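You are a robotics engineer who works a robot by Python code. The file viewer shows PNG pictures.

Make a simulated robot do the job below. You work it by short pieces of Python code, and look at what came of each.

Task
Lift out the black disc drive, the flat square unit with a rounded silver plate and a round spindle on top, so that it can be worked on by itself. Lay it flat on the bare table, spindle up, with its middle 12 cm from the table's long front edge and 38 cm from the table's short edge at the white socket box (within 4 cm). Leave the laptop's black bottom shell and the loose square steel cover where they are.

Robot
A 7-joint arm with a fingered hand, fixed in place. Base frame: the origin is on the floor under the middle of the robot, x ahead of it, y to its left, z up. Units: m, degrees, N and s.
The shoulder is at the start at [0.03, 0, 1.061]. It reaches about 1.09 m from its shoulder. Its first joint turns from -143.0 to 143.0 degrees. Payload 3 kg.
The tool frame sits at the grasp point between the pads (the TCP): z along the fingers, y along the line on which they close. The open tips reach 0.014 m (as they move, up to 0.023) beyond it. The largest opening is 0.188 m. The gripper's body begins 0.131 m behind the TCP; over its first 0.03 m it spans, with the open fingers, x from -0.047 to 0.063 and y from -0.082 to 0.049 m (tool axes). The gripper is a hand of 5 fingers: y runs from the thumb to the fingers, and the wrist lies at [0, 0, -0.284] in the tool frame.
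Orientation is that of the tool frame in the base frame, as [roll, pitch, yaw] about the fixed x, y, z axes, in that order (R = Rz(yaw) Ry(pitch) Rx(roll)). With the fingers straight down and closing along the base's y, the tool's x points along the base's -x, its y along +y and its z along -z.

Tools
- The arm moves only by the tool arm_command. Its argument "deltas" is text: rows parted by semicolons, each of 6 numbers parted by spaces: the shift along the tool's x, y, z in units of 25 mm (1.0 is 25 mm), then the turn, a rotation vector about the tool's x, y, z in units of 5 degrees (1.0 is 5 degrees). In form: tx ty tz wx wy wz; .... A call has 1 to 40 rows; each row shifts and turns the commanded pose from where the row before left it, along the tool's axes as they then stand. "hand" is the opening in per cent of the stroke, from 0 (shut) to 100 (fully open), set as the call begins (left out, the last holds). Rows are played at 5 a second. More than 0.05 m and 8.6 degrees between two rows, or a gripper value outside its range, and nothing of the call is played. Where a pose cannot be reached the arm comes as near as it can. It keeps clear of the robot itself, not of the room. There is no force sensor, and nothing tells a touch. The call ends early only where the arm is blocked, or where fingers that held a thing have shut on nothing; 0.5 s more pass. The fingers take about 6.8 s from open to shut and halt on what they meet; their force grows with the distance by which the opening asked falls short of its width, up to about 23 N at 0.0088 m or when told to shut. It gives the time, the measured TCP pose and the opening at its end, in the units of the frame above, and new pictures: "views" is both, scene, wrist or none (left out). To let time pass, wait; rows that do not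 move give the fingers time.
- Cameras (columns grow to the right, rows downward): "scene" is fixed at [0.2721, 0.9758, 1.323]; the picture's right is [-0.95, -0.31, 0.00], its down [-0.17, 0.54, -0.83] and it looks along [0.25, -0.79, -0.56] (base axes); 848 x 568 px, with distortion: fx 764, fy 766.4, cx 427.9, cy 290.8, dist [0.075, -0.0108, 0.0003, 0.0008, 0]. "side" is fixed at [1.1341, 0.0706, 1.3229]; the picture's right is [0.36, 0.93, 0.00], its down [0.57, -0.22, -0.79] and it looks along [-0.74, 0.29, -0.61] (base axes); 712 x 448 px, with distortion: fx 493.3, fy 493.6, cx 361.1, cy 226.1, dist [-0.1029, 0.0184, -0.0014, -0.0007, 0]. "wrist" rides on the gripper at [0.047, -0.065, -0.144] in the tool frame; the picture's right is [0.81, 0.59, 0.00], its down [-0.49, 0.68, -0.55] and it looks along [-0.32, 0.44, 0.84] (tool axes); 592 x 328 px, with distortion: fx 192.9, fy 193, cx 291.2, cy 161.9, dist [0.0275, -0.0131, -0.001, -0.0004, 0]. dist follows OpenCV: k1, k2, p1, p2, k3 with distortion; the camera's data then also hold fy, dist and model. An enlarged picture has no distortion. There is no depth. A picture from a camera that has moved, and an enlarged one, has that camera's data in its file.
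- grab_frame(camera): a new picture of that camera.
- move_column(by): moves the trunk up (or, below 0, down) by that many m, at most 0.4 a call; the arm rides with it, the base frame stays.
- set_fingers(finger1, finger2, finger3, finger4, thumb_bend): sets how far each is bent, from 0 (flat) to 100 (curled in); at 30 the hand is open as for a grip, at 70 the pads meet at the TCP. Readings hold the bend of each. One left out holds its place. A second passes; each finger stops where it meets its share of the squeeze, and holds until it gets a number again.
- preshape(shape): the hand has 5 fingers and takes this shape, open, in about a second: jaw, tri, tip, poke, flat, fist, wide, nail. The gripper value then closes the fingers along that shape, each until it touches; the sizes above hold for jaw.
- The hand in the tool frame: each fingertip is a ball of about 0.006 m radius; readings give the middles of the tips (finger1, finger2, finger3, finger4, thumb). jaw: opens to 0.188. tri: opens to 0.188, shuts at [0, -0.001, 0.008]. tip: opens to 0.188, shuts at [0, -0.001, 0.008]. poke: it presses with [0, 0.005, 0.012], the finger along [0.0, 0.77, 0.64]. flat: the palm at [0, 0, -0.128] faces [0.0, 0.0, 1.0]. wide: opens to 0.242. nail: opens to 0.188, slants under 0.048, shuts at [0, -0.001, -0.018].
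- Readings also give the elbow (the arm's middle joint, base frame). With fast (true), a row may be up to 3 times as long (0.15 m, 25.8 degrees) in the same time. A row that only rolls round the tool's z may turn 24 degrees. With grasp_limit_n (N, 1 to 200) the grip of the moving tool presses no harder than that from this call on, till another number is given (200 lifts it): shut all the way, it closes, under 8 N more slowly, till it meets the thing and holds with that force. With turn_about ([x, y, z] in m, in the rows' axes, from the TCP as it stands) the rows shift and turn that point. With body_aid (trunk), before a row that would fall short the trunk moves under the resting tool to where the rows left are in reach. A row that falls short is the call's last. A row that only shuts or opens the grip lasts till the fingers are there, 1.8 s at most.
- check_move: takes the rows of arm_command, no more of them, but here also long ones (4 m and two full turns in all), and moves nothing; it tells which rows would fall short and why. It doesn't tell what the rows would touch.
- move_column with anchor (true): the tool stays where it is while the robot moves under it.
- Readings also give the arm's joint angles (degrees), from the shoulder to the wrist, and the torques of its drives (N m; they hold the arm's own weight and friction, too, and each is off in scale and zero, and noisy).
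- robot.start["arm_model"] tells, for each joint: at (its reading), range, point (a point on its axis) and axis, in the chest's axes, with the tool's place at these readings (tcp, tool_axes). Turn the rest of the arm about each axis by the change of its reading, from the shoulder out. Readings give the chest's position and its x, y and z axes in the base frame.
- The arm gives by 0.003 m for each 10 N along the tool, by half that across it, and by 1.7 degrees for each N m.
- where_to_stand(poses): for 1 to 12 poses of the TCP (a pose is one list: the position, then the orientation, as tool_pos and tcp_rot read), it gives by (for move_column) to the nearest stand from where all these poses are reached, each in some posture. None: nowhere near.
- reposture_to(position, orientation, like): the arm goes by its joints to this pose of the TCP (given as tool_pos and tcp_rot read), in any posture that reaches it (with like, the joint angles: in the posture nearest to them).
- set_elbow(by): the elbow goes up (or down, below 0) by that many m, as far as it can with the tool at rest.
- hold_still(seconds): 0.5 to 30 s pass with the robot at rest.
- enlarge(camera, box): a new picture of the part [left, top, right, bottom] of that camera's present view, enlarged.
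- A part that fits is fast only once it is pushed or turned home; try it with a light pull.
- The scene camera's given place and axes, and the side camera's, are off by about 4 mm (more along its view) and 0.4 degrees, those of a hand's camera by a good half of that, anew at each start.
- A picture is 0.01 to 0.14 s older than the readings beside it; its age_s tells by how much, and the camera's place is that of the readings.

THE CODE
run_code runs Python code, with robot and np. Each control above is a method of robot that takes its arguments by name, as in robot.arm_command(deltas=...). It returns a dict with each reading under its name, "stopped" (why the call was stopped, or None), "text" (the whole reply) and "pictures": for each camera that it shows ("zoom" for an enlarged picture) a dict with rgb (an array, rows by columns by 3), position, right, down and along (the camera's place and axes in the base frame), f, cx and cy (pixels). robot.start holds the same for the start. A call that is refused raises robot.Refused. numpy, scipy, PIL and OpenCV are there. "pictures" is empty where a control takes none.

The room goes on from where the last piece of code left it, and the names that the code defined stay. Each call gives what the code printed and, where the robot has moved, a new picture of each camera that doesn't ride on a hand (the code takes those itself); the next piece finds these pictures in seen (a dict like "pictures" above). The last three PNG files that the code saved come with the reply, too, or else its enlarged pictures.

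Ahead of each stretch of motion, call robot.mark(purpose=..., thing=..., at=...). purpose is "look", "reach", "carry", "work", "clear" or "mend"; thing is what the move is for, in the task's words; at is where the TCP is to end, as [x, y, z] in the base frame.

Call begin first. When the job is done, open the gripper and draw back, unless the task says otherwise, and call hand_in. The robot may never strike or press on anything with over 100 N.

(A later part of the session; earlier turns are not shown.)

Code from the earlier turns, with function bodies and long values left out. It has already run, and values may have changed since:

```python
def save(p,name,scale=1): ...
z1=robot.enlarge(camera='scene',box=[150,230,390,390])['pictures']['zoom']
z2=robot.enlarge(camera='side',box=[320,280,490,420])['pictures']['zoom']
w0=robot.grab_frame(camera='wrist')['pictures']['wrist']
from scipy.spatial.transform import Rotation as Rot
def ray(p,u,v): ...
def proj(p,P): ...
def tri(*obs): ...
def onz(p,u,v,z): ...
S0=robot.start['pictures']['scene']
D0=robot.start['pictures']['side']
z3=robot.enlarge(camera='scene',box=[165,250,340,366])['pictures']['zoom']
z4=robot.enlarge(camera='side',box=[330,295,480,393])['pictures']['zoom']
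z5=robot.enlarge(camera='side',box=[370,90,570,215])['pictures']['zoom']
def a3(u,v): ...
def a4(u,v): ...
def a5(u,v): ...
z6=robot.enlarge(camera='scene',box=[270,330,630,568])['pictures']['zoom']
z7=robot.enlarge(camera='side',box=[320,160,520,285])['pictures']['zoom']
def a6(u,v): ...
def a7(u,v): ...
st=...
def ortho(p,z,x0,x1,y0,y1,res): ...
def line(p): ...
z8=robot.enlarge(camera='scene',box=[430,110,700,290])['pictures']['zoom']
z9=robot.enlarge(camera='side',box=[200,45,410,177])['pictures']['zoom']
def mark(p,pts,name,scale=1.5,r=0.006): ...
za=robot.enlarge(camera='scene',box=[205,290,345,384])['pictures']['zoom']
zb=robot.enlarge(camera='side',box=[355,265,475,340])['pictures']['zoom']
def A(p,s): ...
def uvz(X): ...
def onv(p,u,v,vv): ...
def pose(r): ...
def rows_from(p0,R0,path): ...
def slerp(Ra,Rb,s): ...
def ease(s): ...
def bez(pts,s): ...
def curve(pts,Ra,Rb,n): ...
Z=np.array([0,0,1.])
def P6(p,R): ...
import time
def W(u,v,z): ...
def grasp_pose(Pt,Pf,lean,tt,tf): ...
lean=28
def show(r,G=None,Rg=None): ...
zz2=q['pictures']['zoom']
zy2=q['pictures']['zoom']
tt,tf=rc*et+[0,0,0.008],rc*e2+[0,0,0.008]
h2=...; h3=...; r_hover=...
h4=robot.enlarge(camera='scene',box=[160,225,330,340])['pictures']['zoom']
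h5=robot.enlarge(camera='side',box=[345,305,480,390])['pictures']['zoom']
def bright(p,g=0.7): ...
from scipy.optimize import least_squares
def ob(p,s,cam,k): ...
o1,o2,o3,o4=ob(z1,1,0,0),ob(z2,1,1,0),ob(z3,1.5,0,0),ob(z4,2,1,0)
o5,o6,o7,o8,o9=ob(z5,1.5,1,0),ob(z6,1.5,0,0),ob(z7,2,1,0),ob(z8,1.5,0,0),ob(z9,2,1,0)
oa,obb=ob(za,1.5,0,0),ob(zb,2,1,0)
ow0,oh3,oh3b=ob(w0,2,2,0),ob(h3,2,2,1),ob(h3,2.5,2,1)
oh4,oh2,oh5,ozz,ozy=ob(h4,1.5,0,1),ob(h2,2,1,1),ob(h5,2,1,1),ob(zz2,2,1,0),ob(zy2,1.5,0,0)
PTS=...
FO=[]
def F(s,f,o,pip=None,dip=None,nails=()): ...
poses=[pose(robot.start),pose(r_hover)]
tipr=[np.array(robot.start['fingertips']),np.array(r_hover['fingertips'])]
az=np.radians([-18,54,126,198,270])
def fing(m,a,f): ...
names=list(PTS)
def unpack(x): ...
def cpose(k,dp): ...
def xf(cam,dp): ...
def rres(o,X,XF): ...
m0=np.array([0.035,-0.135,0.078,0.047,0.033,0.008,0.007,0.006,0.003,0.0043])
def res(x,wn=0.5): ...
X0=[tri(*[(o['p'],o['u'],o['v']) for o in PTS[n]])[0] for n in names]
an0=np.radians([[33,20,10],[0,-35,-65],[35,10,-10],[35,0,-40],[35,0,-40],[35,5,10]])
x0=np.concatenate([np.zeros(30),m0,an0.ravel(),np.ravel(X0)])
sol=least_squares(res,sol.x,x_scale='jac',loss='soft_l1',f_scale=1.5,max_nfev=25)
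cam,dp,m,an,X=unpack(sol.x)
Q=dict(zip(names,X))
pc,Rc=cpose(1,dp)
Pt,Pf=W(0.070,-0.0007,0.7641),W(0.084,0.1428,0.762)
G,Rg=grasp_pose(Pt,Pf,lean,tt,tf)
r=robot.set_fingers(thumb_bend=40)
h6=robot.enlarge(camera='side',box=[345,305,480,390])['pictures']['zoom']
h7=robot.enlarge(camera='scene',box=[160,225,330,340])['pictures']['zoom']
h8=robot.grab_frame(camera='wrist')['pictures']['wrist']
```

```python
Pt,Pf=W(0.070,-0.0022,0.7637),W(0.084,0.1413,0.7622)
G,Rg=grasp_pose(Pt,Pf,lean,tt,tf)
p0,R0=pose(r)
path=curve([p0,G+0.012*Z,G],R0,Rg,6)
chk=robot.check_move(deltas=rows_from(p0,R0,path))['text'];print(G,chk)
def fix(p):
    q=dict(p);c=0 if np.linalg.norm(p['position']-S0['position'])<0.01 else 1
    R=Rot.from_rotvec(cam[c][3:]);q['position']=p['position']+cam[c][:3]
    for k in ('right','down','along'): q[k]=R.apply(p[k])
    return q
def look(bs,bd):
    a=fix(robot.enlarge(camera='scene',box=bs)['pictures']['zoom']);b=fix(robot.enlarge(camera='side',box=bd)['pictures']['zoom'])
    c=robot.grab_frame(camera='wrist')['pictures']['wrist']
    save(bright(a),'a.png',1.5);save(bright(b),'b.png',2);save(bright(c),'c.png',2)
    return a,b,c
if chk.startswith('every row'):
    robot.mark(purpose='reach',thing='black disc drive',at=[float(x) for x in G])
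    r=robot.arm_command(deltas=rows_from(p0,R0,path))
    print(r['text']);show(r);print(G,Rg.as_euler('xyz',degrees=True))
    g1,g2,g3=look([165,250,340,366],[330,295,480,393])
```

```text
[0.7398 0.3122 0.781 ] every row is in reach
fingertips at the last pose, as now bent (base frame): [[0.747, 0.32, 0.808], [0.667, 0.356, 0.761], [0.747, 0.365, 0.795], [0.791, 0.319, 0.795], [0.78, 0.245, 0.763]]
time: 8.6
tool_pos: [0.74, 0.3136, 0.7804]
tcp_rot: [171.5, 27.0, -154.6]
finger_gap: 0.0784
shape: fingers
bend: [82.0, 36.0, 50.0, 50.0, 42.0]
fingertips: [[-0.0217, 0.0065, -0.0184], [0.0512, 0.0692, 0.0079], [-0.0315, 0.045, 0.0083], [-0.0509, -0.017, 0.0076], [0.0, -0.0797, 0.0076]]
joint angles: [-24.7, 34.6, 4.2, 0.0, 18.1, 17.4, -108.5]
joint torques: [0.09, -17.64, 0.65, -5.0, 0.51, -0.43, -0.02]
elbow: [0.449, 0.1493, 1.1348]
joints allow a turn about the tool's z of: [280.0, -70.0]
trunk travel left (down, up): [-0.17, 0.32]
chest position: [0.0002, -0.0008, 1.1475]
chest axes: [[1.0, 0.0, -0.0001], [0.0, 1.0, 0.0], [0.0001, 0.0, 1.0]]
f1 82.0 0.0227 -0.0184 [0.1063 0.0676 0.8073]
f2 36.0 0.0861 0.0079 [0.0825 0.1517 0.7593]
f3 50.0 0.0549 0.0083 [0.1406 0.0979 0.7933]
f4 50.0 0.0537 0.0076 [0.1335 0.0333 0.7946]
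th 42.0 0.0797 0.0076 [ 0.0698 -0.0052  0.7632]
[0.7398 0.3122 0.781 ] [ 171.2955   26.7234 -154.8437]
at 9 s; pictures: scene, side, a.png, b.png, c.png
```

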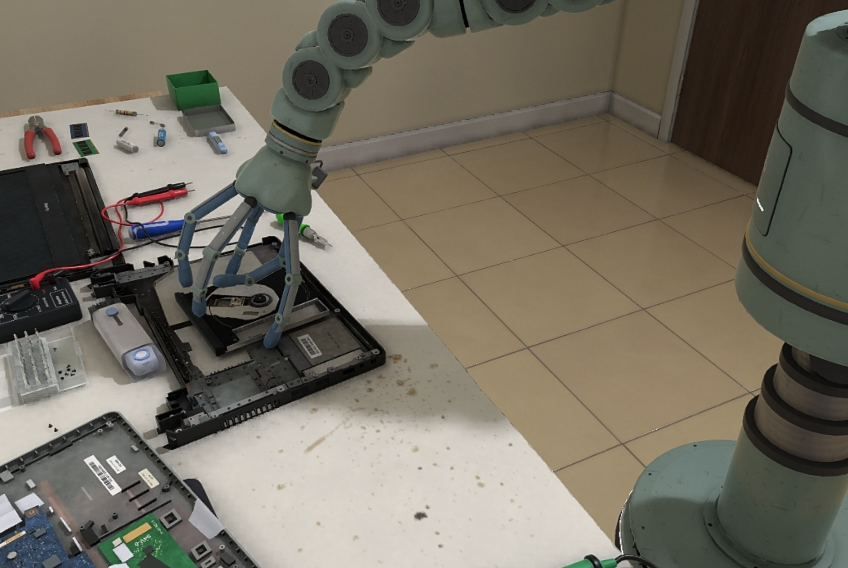

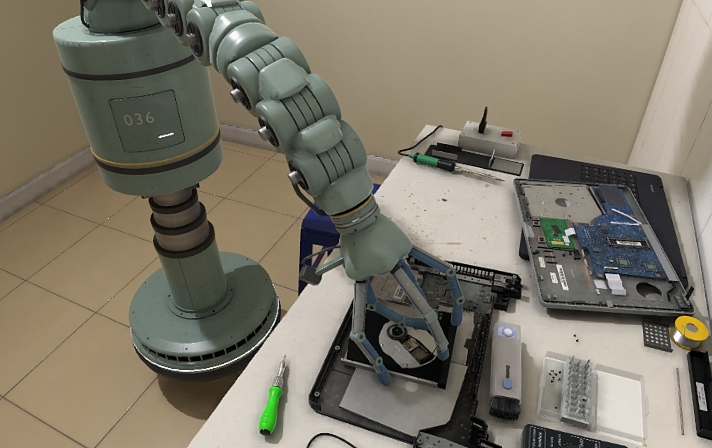

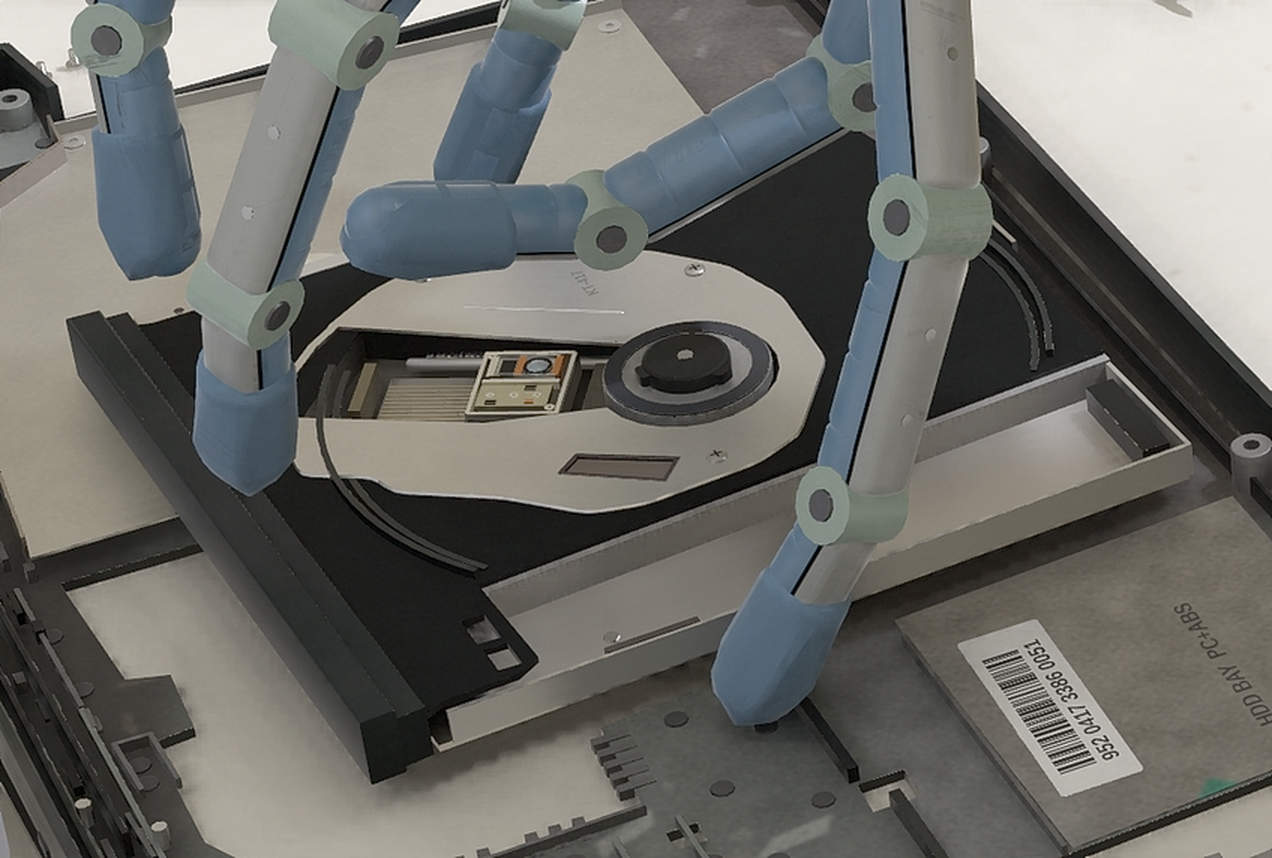

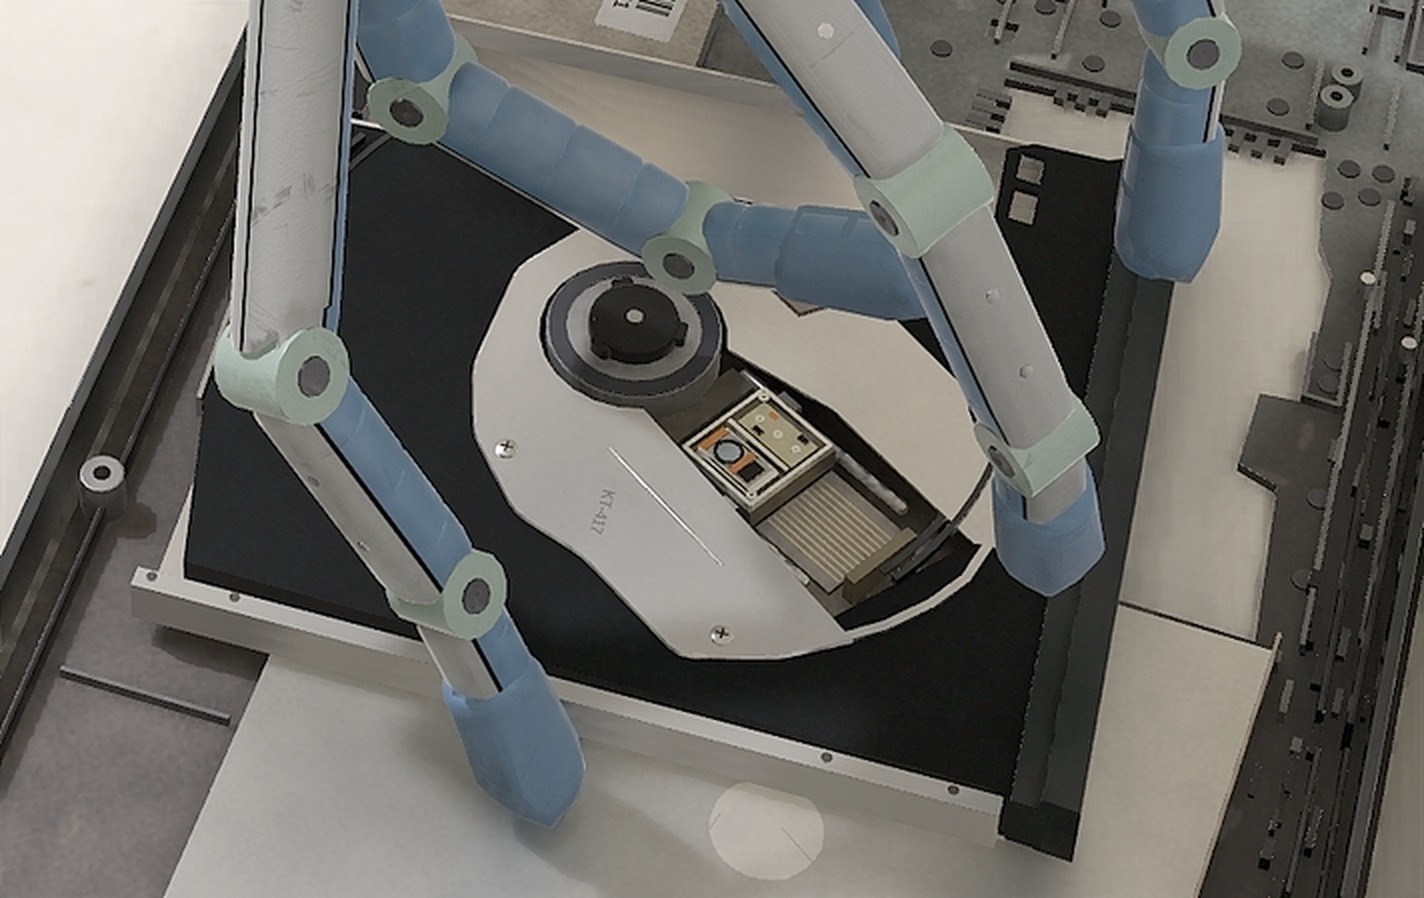

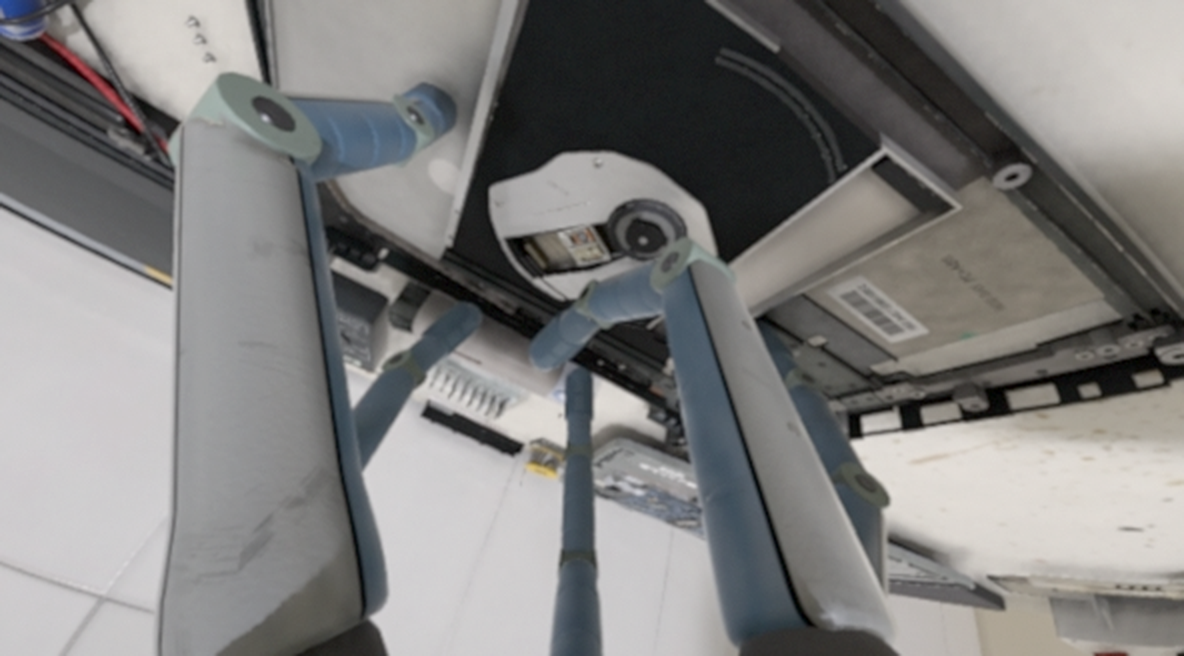

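```python
r=robot.set_fingers(finger2=44,thumb_bend=45)
print(r['text']);show(r)
time.sleep(0.5)
g1,g2,g3=look([165,250,340,366],[330,295,480,393])
```

```text
time: 9.5
tool_pos: [0.7401, 0.3134, 0.7804]
tcp_rot: [171.5, 27.0, -154.6]
finger_gap: 0.0643
shape: fingers
bend: [82.0, 37.0, 50.0, 50.0, 47.0]
fingertips: [[-0.0217, 0.0065, -0.0184], [0.0486, 0.0672, 0.0062], [-0.0315, 0.045, 0.0083], [-0.0509, -0.017, 0.0076], [-0.0004, -0.0651, 0.0066]]
joint angles: [-24.7, 34.6, 4.2, 0.0, 18.2, 17.3, -108.5]
joint torques: [-0.6, -17.17, 0.65, -4.65, 0.48, 0.02, -0.03]
elbow: [0.4485, 0.1468, 1.1348]
trunk travel left (down, up): [-0.17, 0.32]
chest position: [0.0001, -0.0008, 1.1475]
chest axes: [[1.0, 0.0, 0.0], [0.0, 1.0, 0.0], [0.0, 0.0, 1.0]]
f1 82.0 0.0227 -0.0184 [0.1062 0.0674 0.8073]
f2 37.0 0.0829 0.0062 [0.083  0.1487 0.7617]
f3 50.0 0.0549 0.0083 [0.1405 0.0977 0.7933]
f4 50.0 0.0537 0.0076 [0.1334 0.0331 0.7946]
th 47.0 0.0651 0.0066 [0.0749 0.008  0.7662]
at 10 s; pictures: scene, side, a.png, b.png, c.png
```

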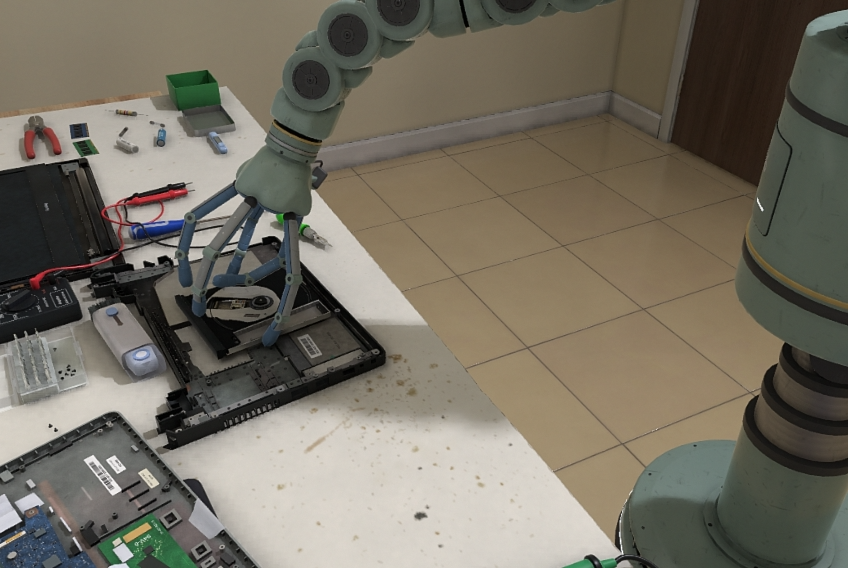

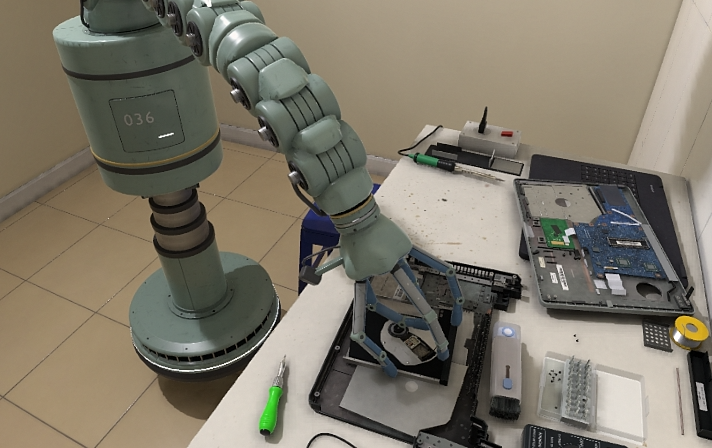

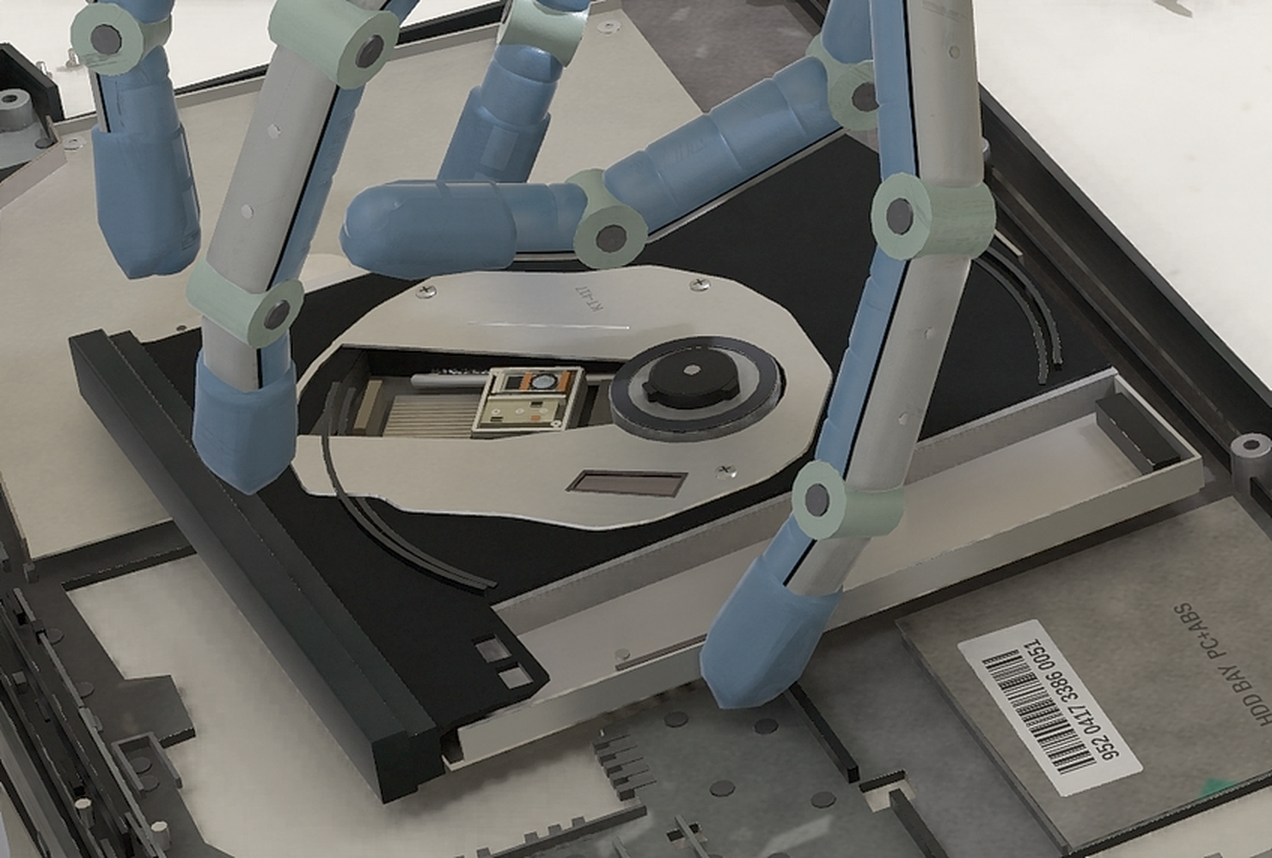

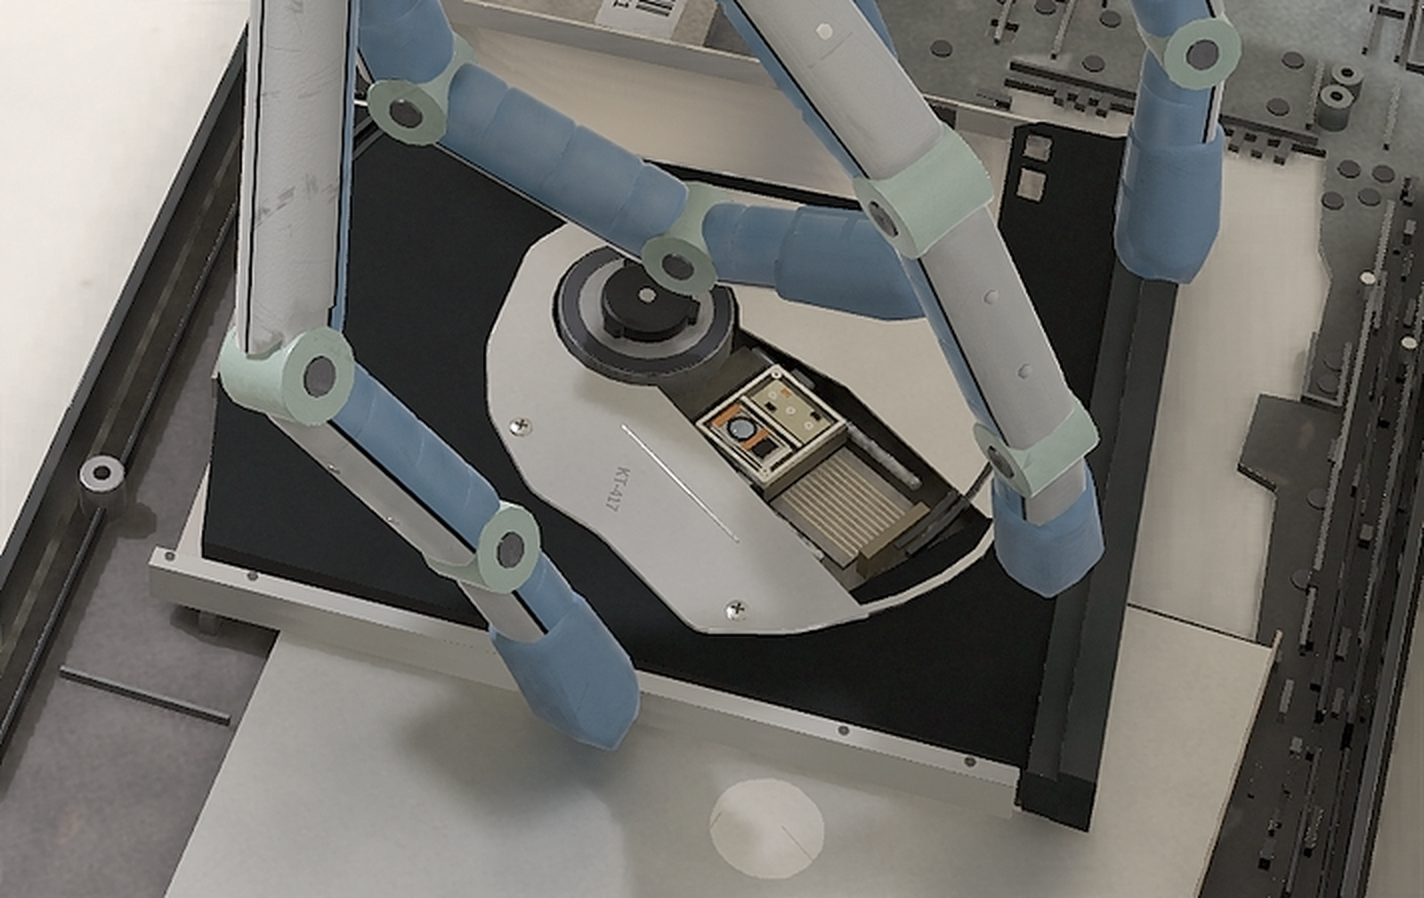

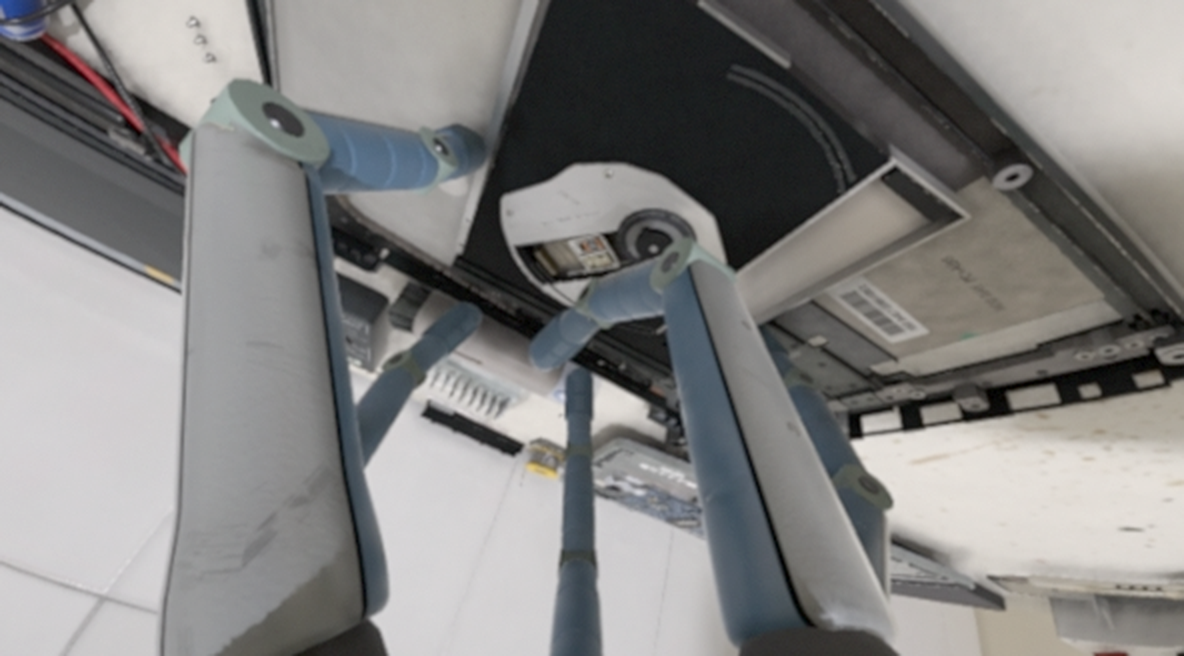

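```python
ga,gb=A(g1,1.5),A(g2,2)
N={}
for k,(a,b) in {'spindle':((692,369),(647,295)),'screw2':((700,284),(520,425)),'screw3':((426,290),(736,608)),'rh4':((181,328),(970,762)),'bez_top_a':((68,337),(1094,780))}.items():
    N[k],e=tri(ga(*a),gb(*b));print(k,uvz(N[k]),uvz(N[k])-uvz(Q[k]),round(e[0],4))
print('rail',uvz(onz(*gb(169,555),0.764)),uvz(onz(*gb(843,730),0.764)))
print('tab',uvz(onz(*ga(616,668),0.7634)),uvz(onz(*ga(1201,456),0.7628)))
pg,Rg_=pose(r);r_grip=r
def fitfinger(f,obs,r):
    p,R=pose(r)
    def rr(a):
        v=fing(m,a,f);out=[(v['tip']-np.array(r['fingertips'][f]))/0.002]
        for ft,(pic,u,vv) in obs:
            c=[proj(pic,p+R.apply(x))[0]-[u,vv] for x in v[ft]];out.append(min(c,key=np.linalg.norm))
        return np.concatenate(out)
    s=least_squares(rr,np.radians([37,0,-12]));v=fing(m,s.x,f)
    print(f,np.degrees(s.x),s.fun,uvz(p+R.apply(v['tip'])),[uvz(p+R.apply(n)) for n in v['nail']])
fitfinger(4,[('pip',gb(320,375)),('dip',gb(510,550)),('nail',gb(613,751))],r)
fitfinger(1,[('pip',ga(900,216)),('dip',ga(817,498)),('nail',ga(722,708))],r)
```

```text
spindle [0.0621 0.08   0.7696] [0.0007 0.0049 0.    ] 0.0001
screw2 [0.049  0.0512 0.7658] [ 0.0011  0.0049 -0.0002] 0.0
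screw3 [0.09   0.0275 0.7659] [ 0.0011  0.0052 -0.0001] 0.0
rh4 [0.1291 0.013  0.764 ] [ 0.0014  0.0056 -0.0001] 0.0001
bez_top_a [0.1475 0.0122 0.7686] [ 0.0014  0.0054 -0.0001] 0.0002
rail [0.0037 0.0116 0.764 ] [0.11   0.0126 0.764 ]
tab [0.1016 0.1425 0.7634] [-0.0031  0.1403  0.7628]
4 [ 37.923  -14.5881  -6.495 ] [ 0.2    -1.1019 -0.0185  0.2704 -1.6221 -0.557  -0.3366  0.1556 -0.0665] [0.0737 0.0061 0.7658] [array([0.0717, 0.0031, 0.7582]), array([0.078 , 0.0001, 0.7617])]
1 [ 36.201    7.1251 -15.1056] [-1.2865 -1.9247  0.9396 -3.7497  4.0083 -6.601   2.8454 11.6687 -8.475 ] [0.0845 0.1441 0.7607] [array([0.0903, 0.1481, 0.7562]), array([0.0836, 0.1462, 0.7527])]
at 10 s; pictures: none, as the robot has not moved
```

```python
r=robot.hold_still(seconds=0.5);print(r['text']);show(r)
k1=fix(robot.enlarge(camera='side',box=[335,335,450,408])['pictures']['zoom'])
k2=fix(robot.enlarge(camera='scene',box=[200,290,340,384])['pictures']['zoom'])
k3=robot.enlarge(camera='wrist',box=[185,45,285,101])['pictures']['zoom']
p,R=pose(r);tp=p+R.apply(r['fingertips'])
mark(bright(k1),tp,'a.png',2);mark(bright(k2),tp,'b.png',1.5);save(bright(k3),'c.png',2)
```

```text
time: 10.0
tool_pos: [0.74, 0.3133, 0.7806]
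tcp_rot: [171.8, 27.1, -154.6]
finger_gap: 0.0645
shape: fingers
bend: [82.0, 37.0, 50.0, 50.0, 46.0]
fingertips: [[-0.0217, 0.0065, -0.0184], [0.0486, 0.0672, 0.0062], [-0.0315, 0.045, 0.0083], [-0.0509, -0.017, 0.0076], [0.0002, -0.0636, 0.0082]]
joint angles: [-24.8, 34.5, 4.2, 0.1, 18.0, 17.2, -108.5]
joint torques: [-0.78, -16.43, 0.39, -3.48, 0.57, 0.05, 0.05]
elbow: [0.4479, 0.1519, 1.1328]
trunk travel left (down, up): [-0.17, 0.32]
chest position: [0.0001, -0.0008, 1.1475]
chest axes: [[1.0, 0.0, 0.0], [0.0, 1.0, 0.0], [0.0, 0.0, 1.0]]
f1 82.0 0.0227 -0.0184 [0.106  0.0675 0.8075]
f2 37.0 0.0829 0.0062 [0.083  0.1487 0.7615]
f3 50.0 0.0549 0.0083 [0.1404 0.0976 0.7934]
f4 50.0 0.0537 0.0076 [0.1332 0.0331 0.7949]
th 46.0 0.0636 0.0082 [0.0754 0.0095 0.7652]
at 10 s; pictures: scene, side, a.png, b.png, c.png
```

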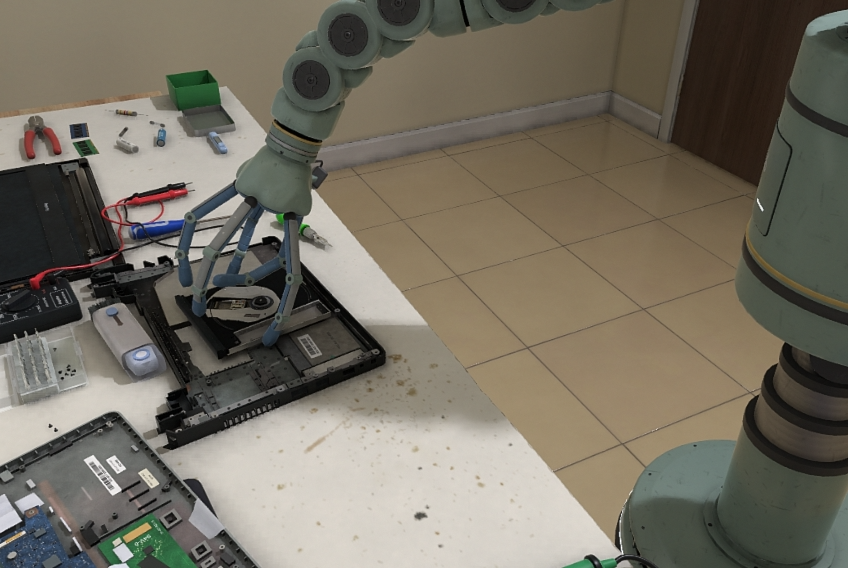

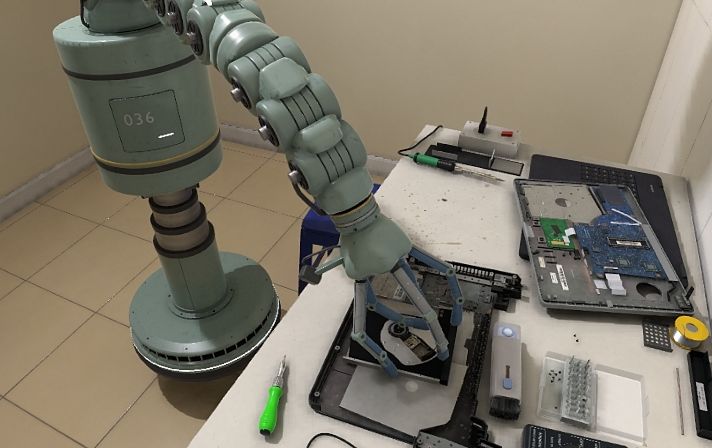

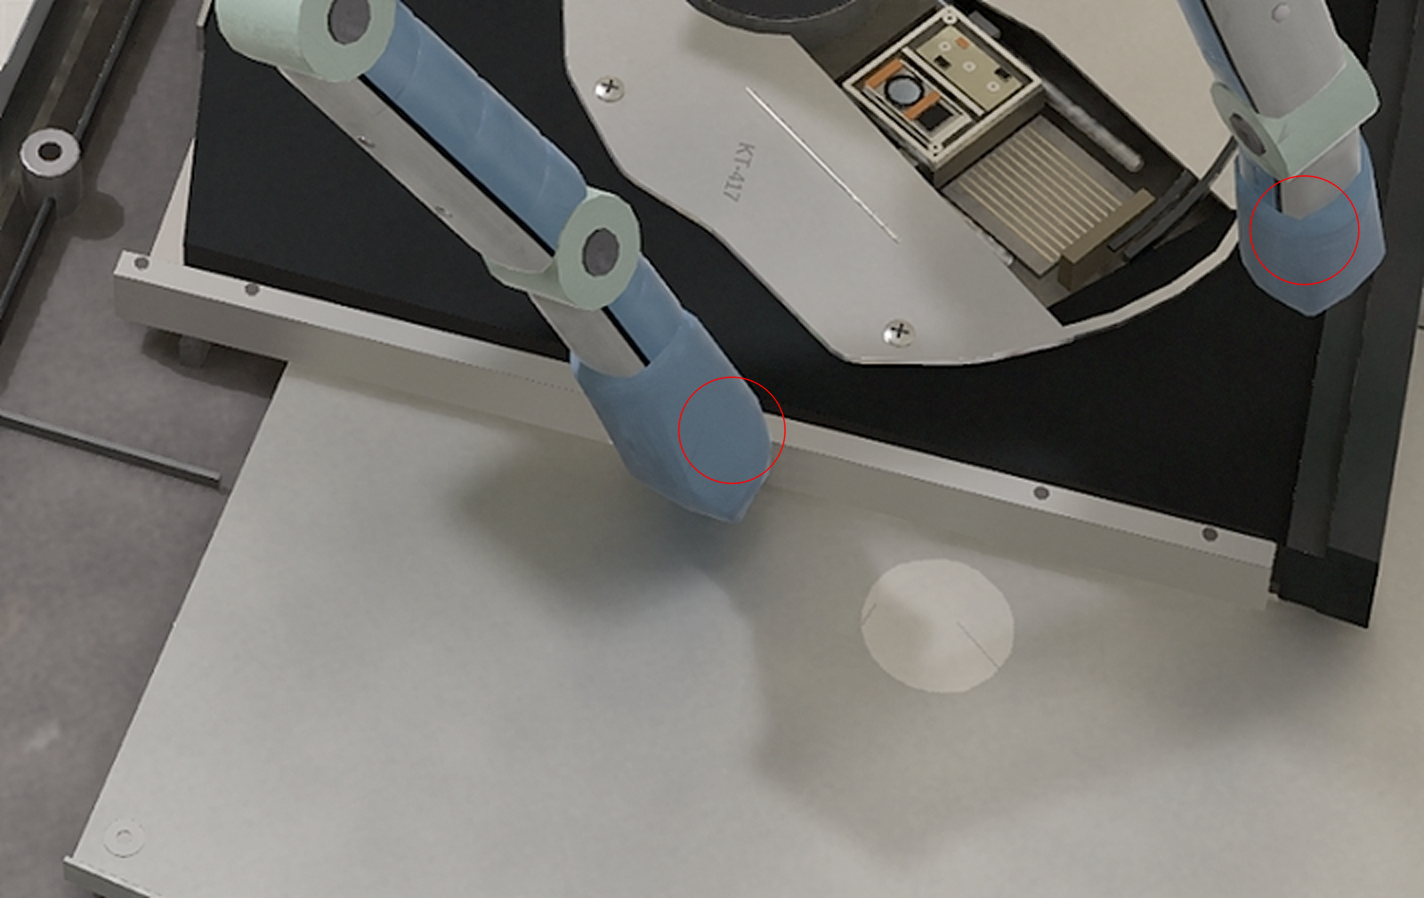

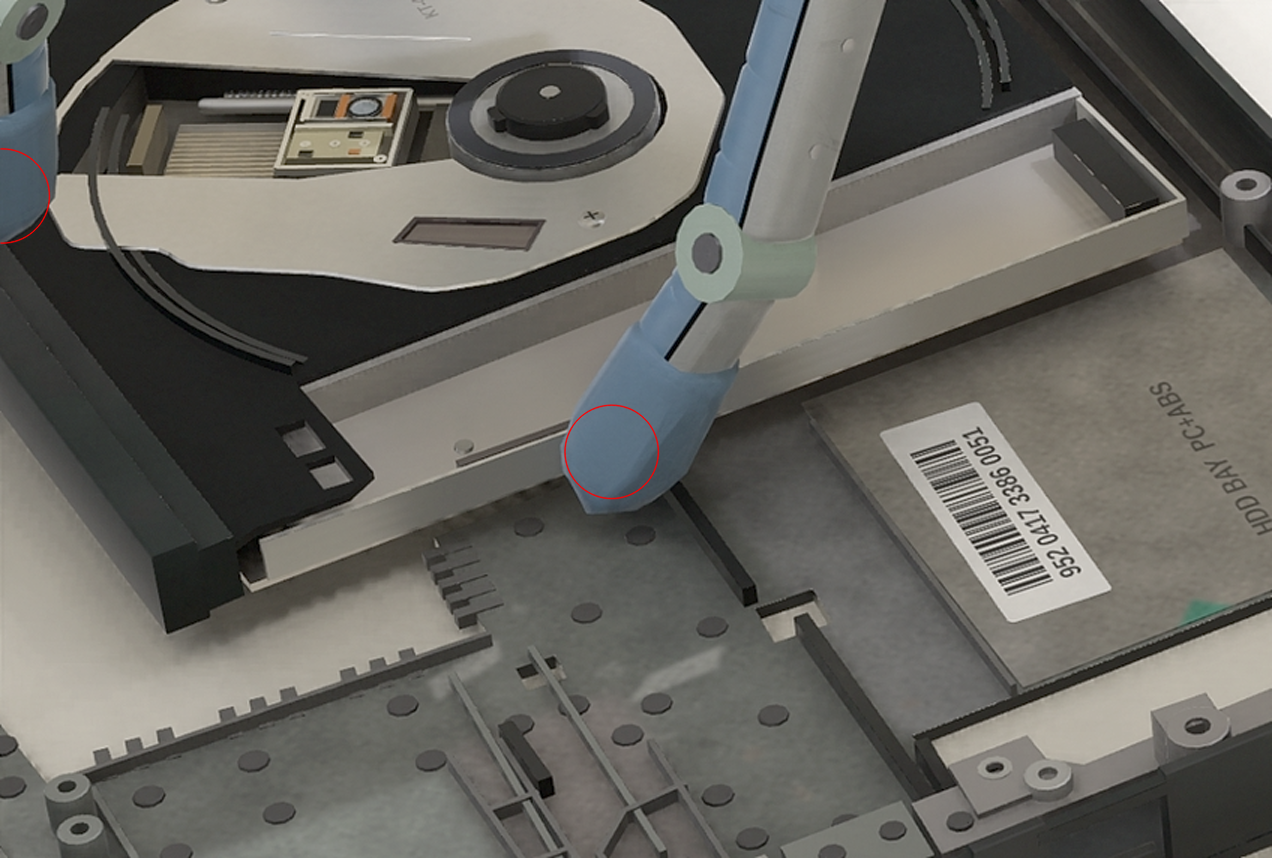

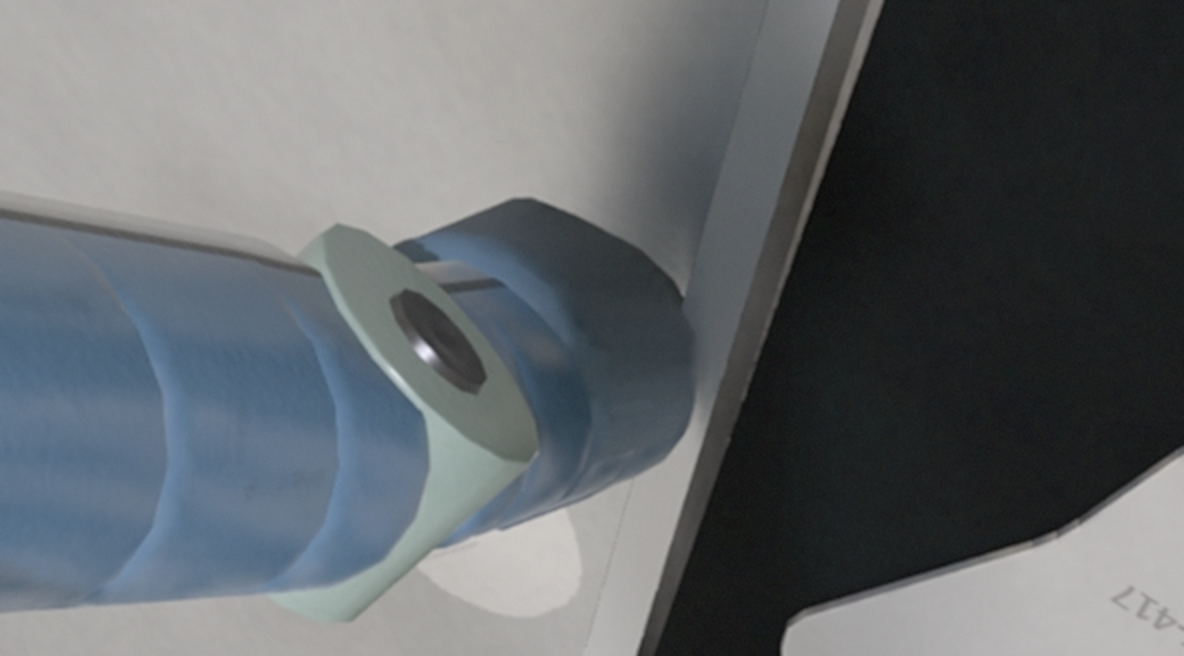

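```python
p0,R0=pose(r);r_grip=r
Cq=Q['tcorner'].copy();Cq[2]=0.75
fr=np.array([onz(fix(z7),*a7(*q)[1:],0.75) for q in [(568,0),(440,172),(200,500),(10,755)]]+[onz(fix(z6),*a6(*q)[1:],0.75) for q in [(570,0),(693,150),(998,510),(1213,762)]]+[Cq])
sh=np.array([onz(fix(z5),*a5(*q)[1:],0.75) for q in [(296,197),(380,211),(470,228),(800,291),(1060,337)]])
ms,ds=line(sh);mf,df=line(fr);ds*=np.sign(ds[0]);df*=np.sign(df[0])
nf=np.array([-df[1],df[0],0]);ns=np.array([ds[1],-ds[0],0])
T=np.append(np.linalg.solve(np.stack([nf[:2],ns[:2]]),[mf@nf+0.12,ms@ns+0.38]),0.75);print(T,df,ds)
Mid=W(0.0715,0.078,0.7565)
Rz=Rot.from_rotvec(np.radians(-6)*Z);Tp=T+Rz.apply(p0-Mid);Rp=Rz*R0
robot.mark(purpose='carry',thing='black disc drive',at=[float(x) for x in Tp])
path=[(p0+d*Z,R0) for d in (0.0015,0.004,0.008,0.012)]
r=robot.arm_command(deltas=rows_from(p0,R0,path))
print(r['text']);show(r)
g1,g2,g3=look([165,250,340,366],[330,290,480,388])
```

```text
[0.4546 0.474  0.75  ] [ 0.7057 -0.7085  0.    ] [0.7051 0.7091 0.    ]
time: 11.3
tool_pos: [0.7403, 0.3135, 0.7937]
tcp_rot: [171.2, 26.7, -154.8]
finger_gap: 0.0661
shape: fingers
bend: [82.0, 43.0, 50.0, 50.0, 46.0]
fingertips: [[-0.0217, 0.0065, -0.0184], [0.04, 0.0547, 0.0083], [-0.0315, 0.045, 0.0083], [-0.0509, -0.017, 0.0076], [0.0001, -0.0666, 0.0071]]
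joint angles: [-24.5, 34.0, 4.2, 0.2, 18.1, 17.8, -108.4]
joint torques: [-0.05, -18.04, 0.89, -4.4, 0.42, -0.63, 0.05]
elbow: [0.4488, 0.1496, 1.1423]
joints allow a turn about the tool's z of: [280.0, -70.0]
trunk travel left (down, up): [-0.17, 0.32]
chest position: [0.0001, -0.0008, 1.1475]
chest axes: [[1.0, 0.0, 0.0], [0.0, 1.0, 0.0], [0.0, 0.0, 1.0]]
f1 82.0 0.0227 -0.0184 [0.1064 0.0671 0.8206]
f2 43.0 0.0678 0.0083 [0.0866 0.1338 0.7759]
f3 50.0 0.0549 0.0083 [0.1408 0.0974 0.8067]
f4 50.0 0.0537 0.0076 [0.1336 0.0329 0.8075]
th 46.0 0.0666 0.0071 [0.0743 0.0068 0.7783]
at 11 s; pictures: scene, side, a.png, b.png, c.png
```

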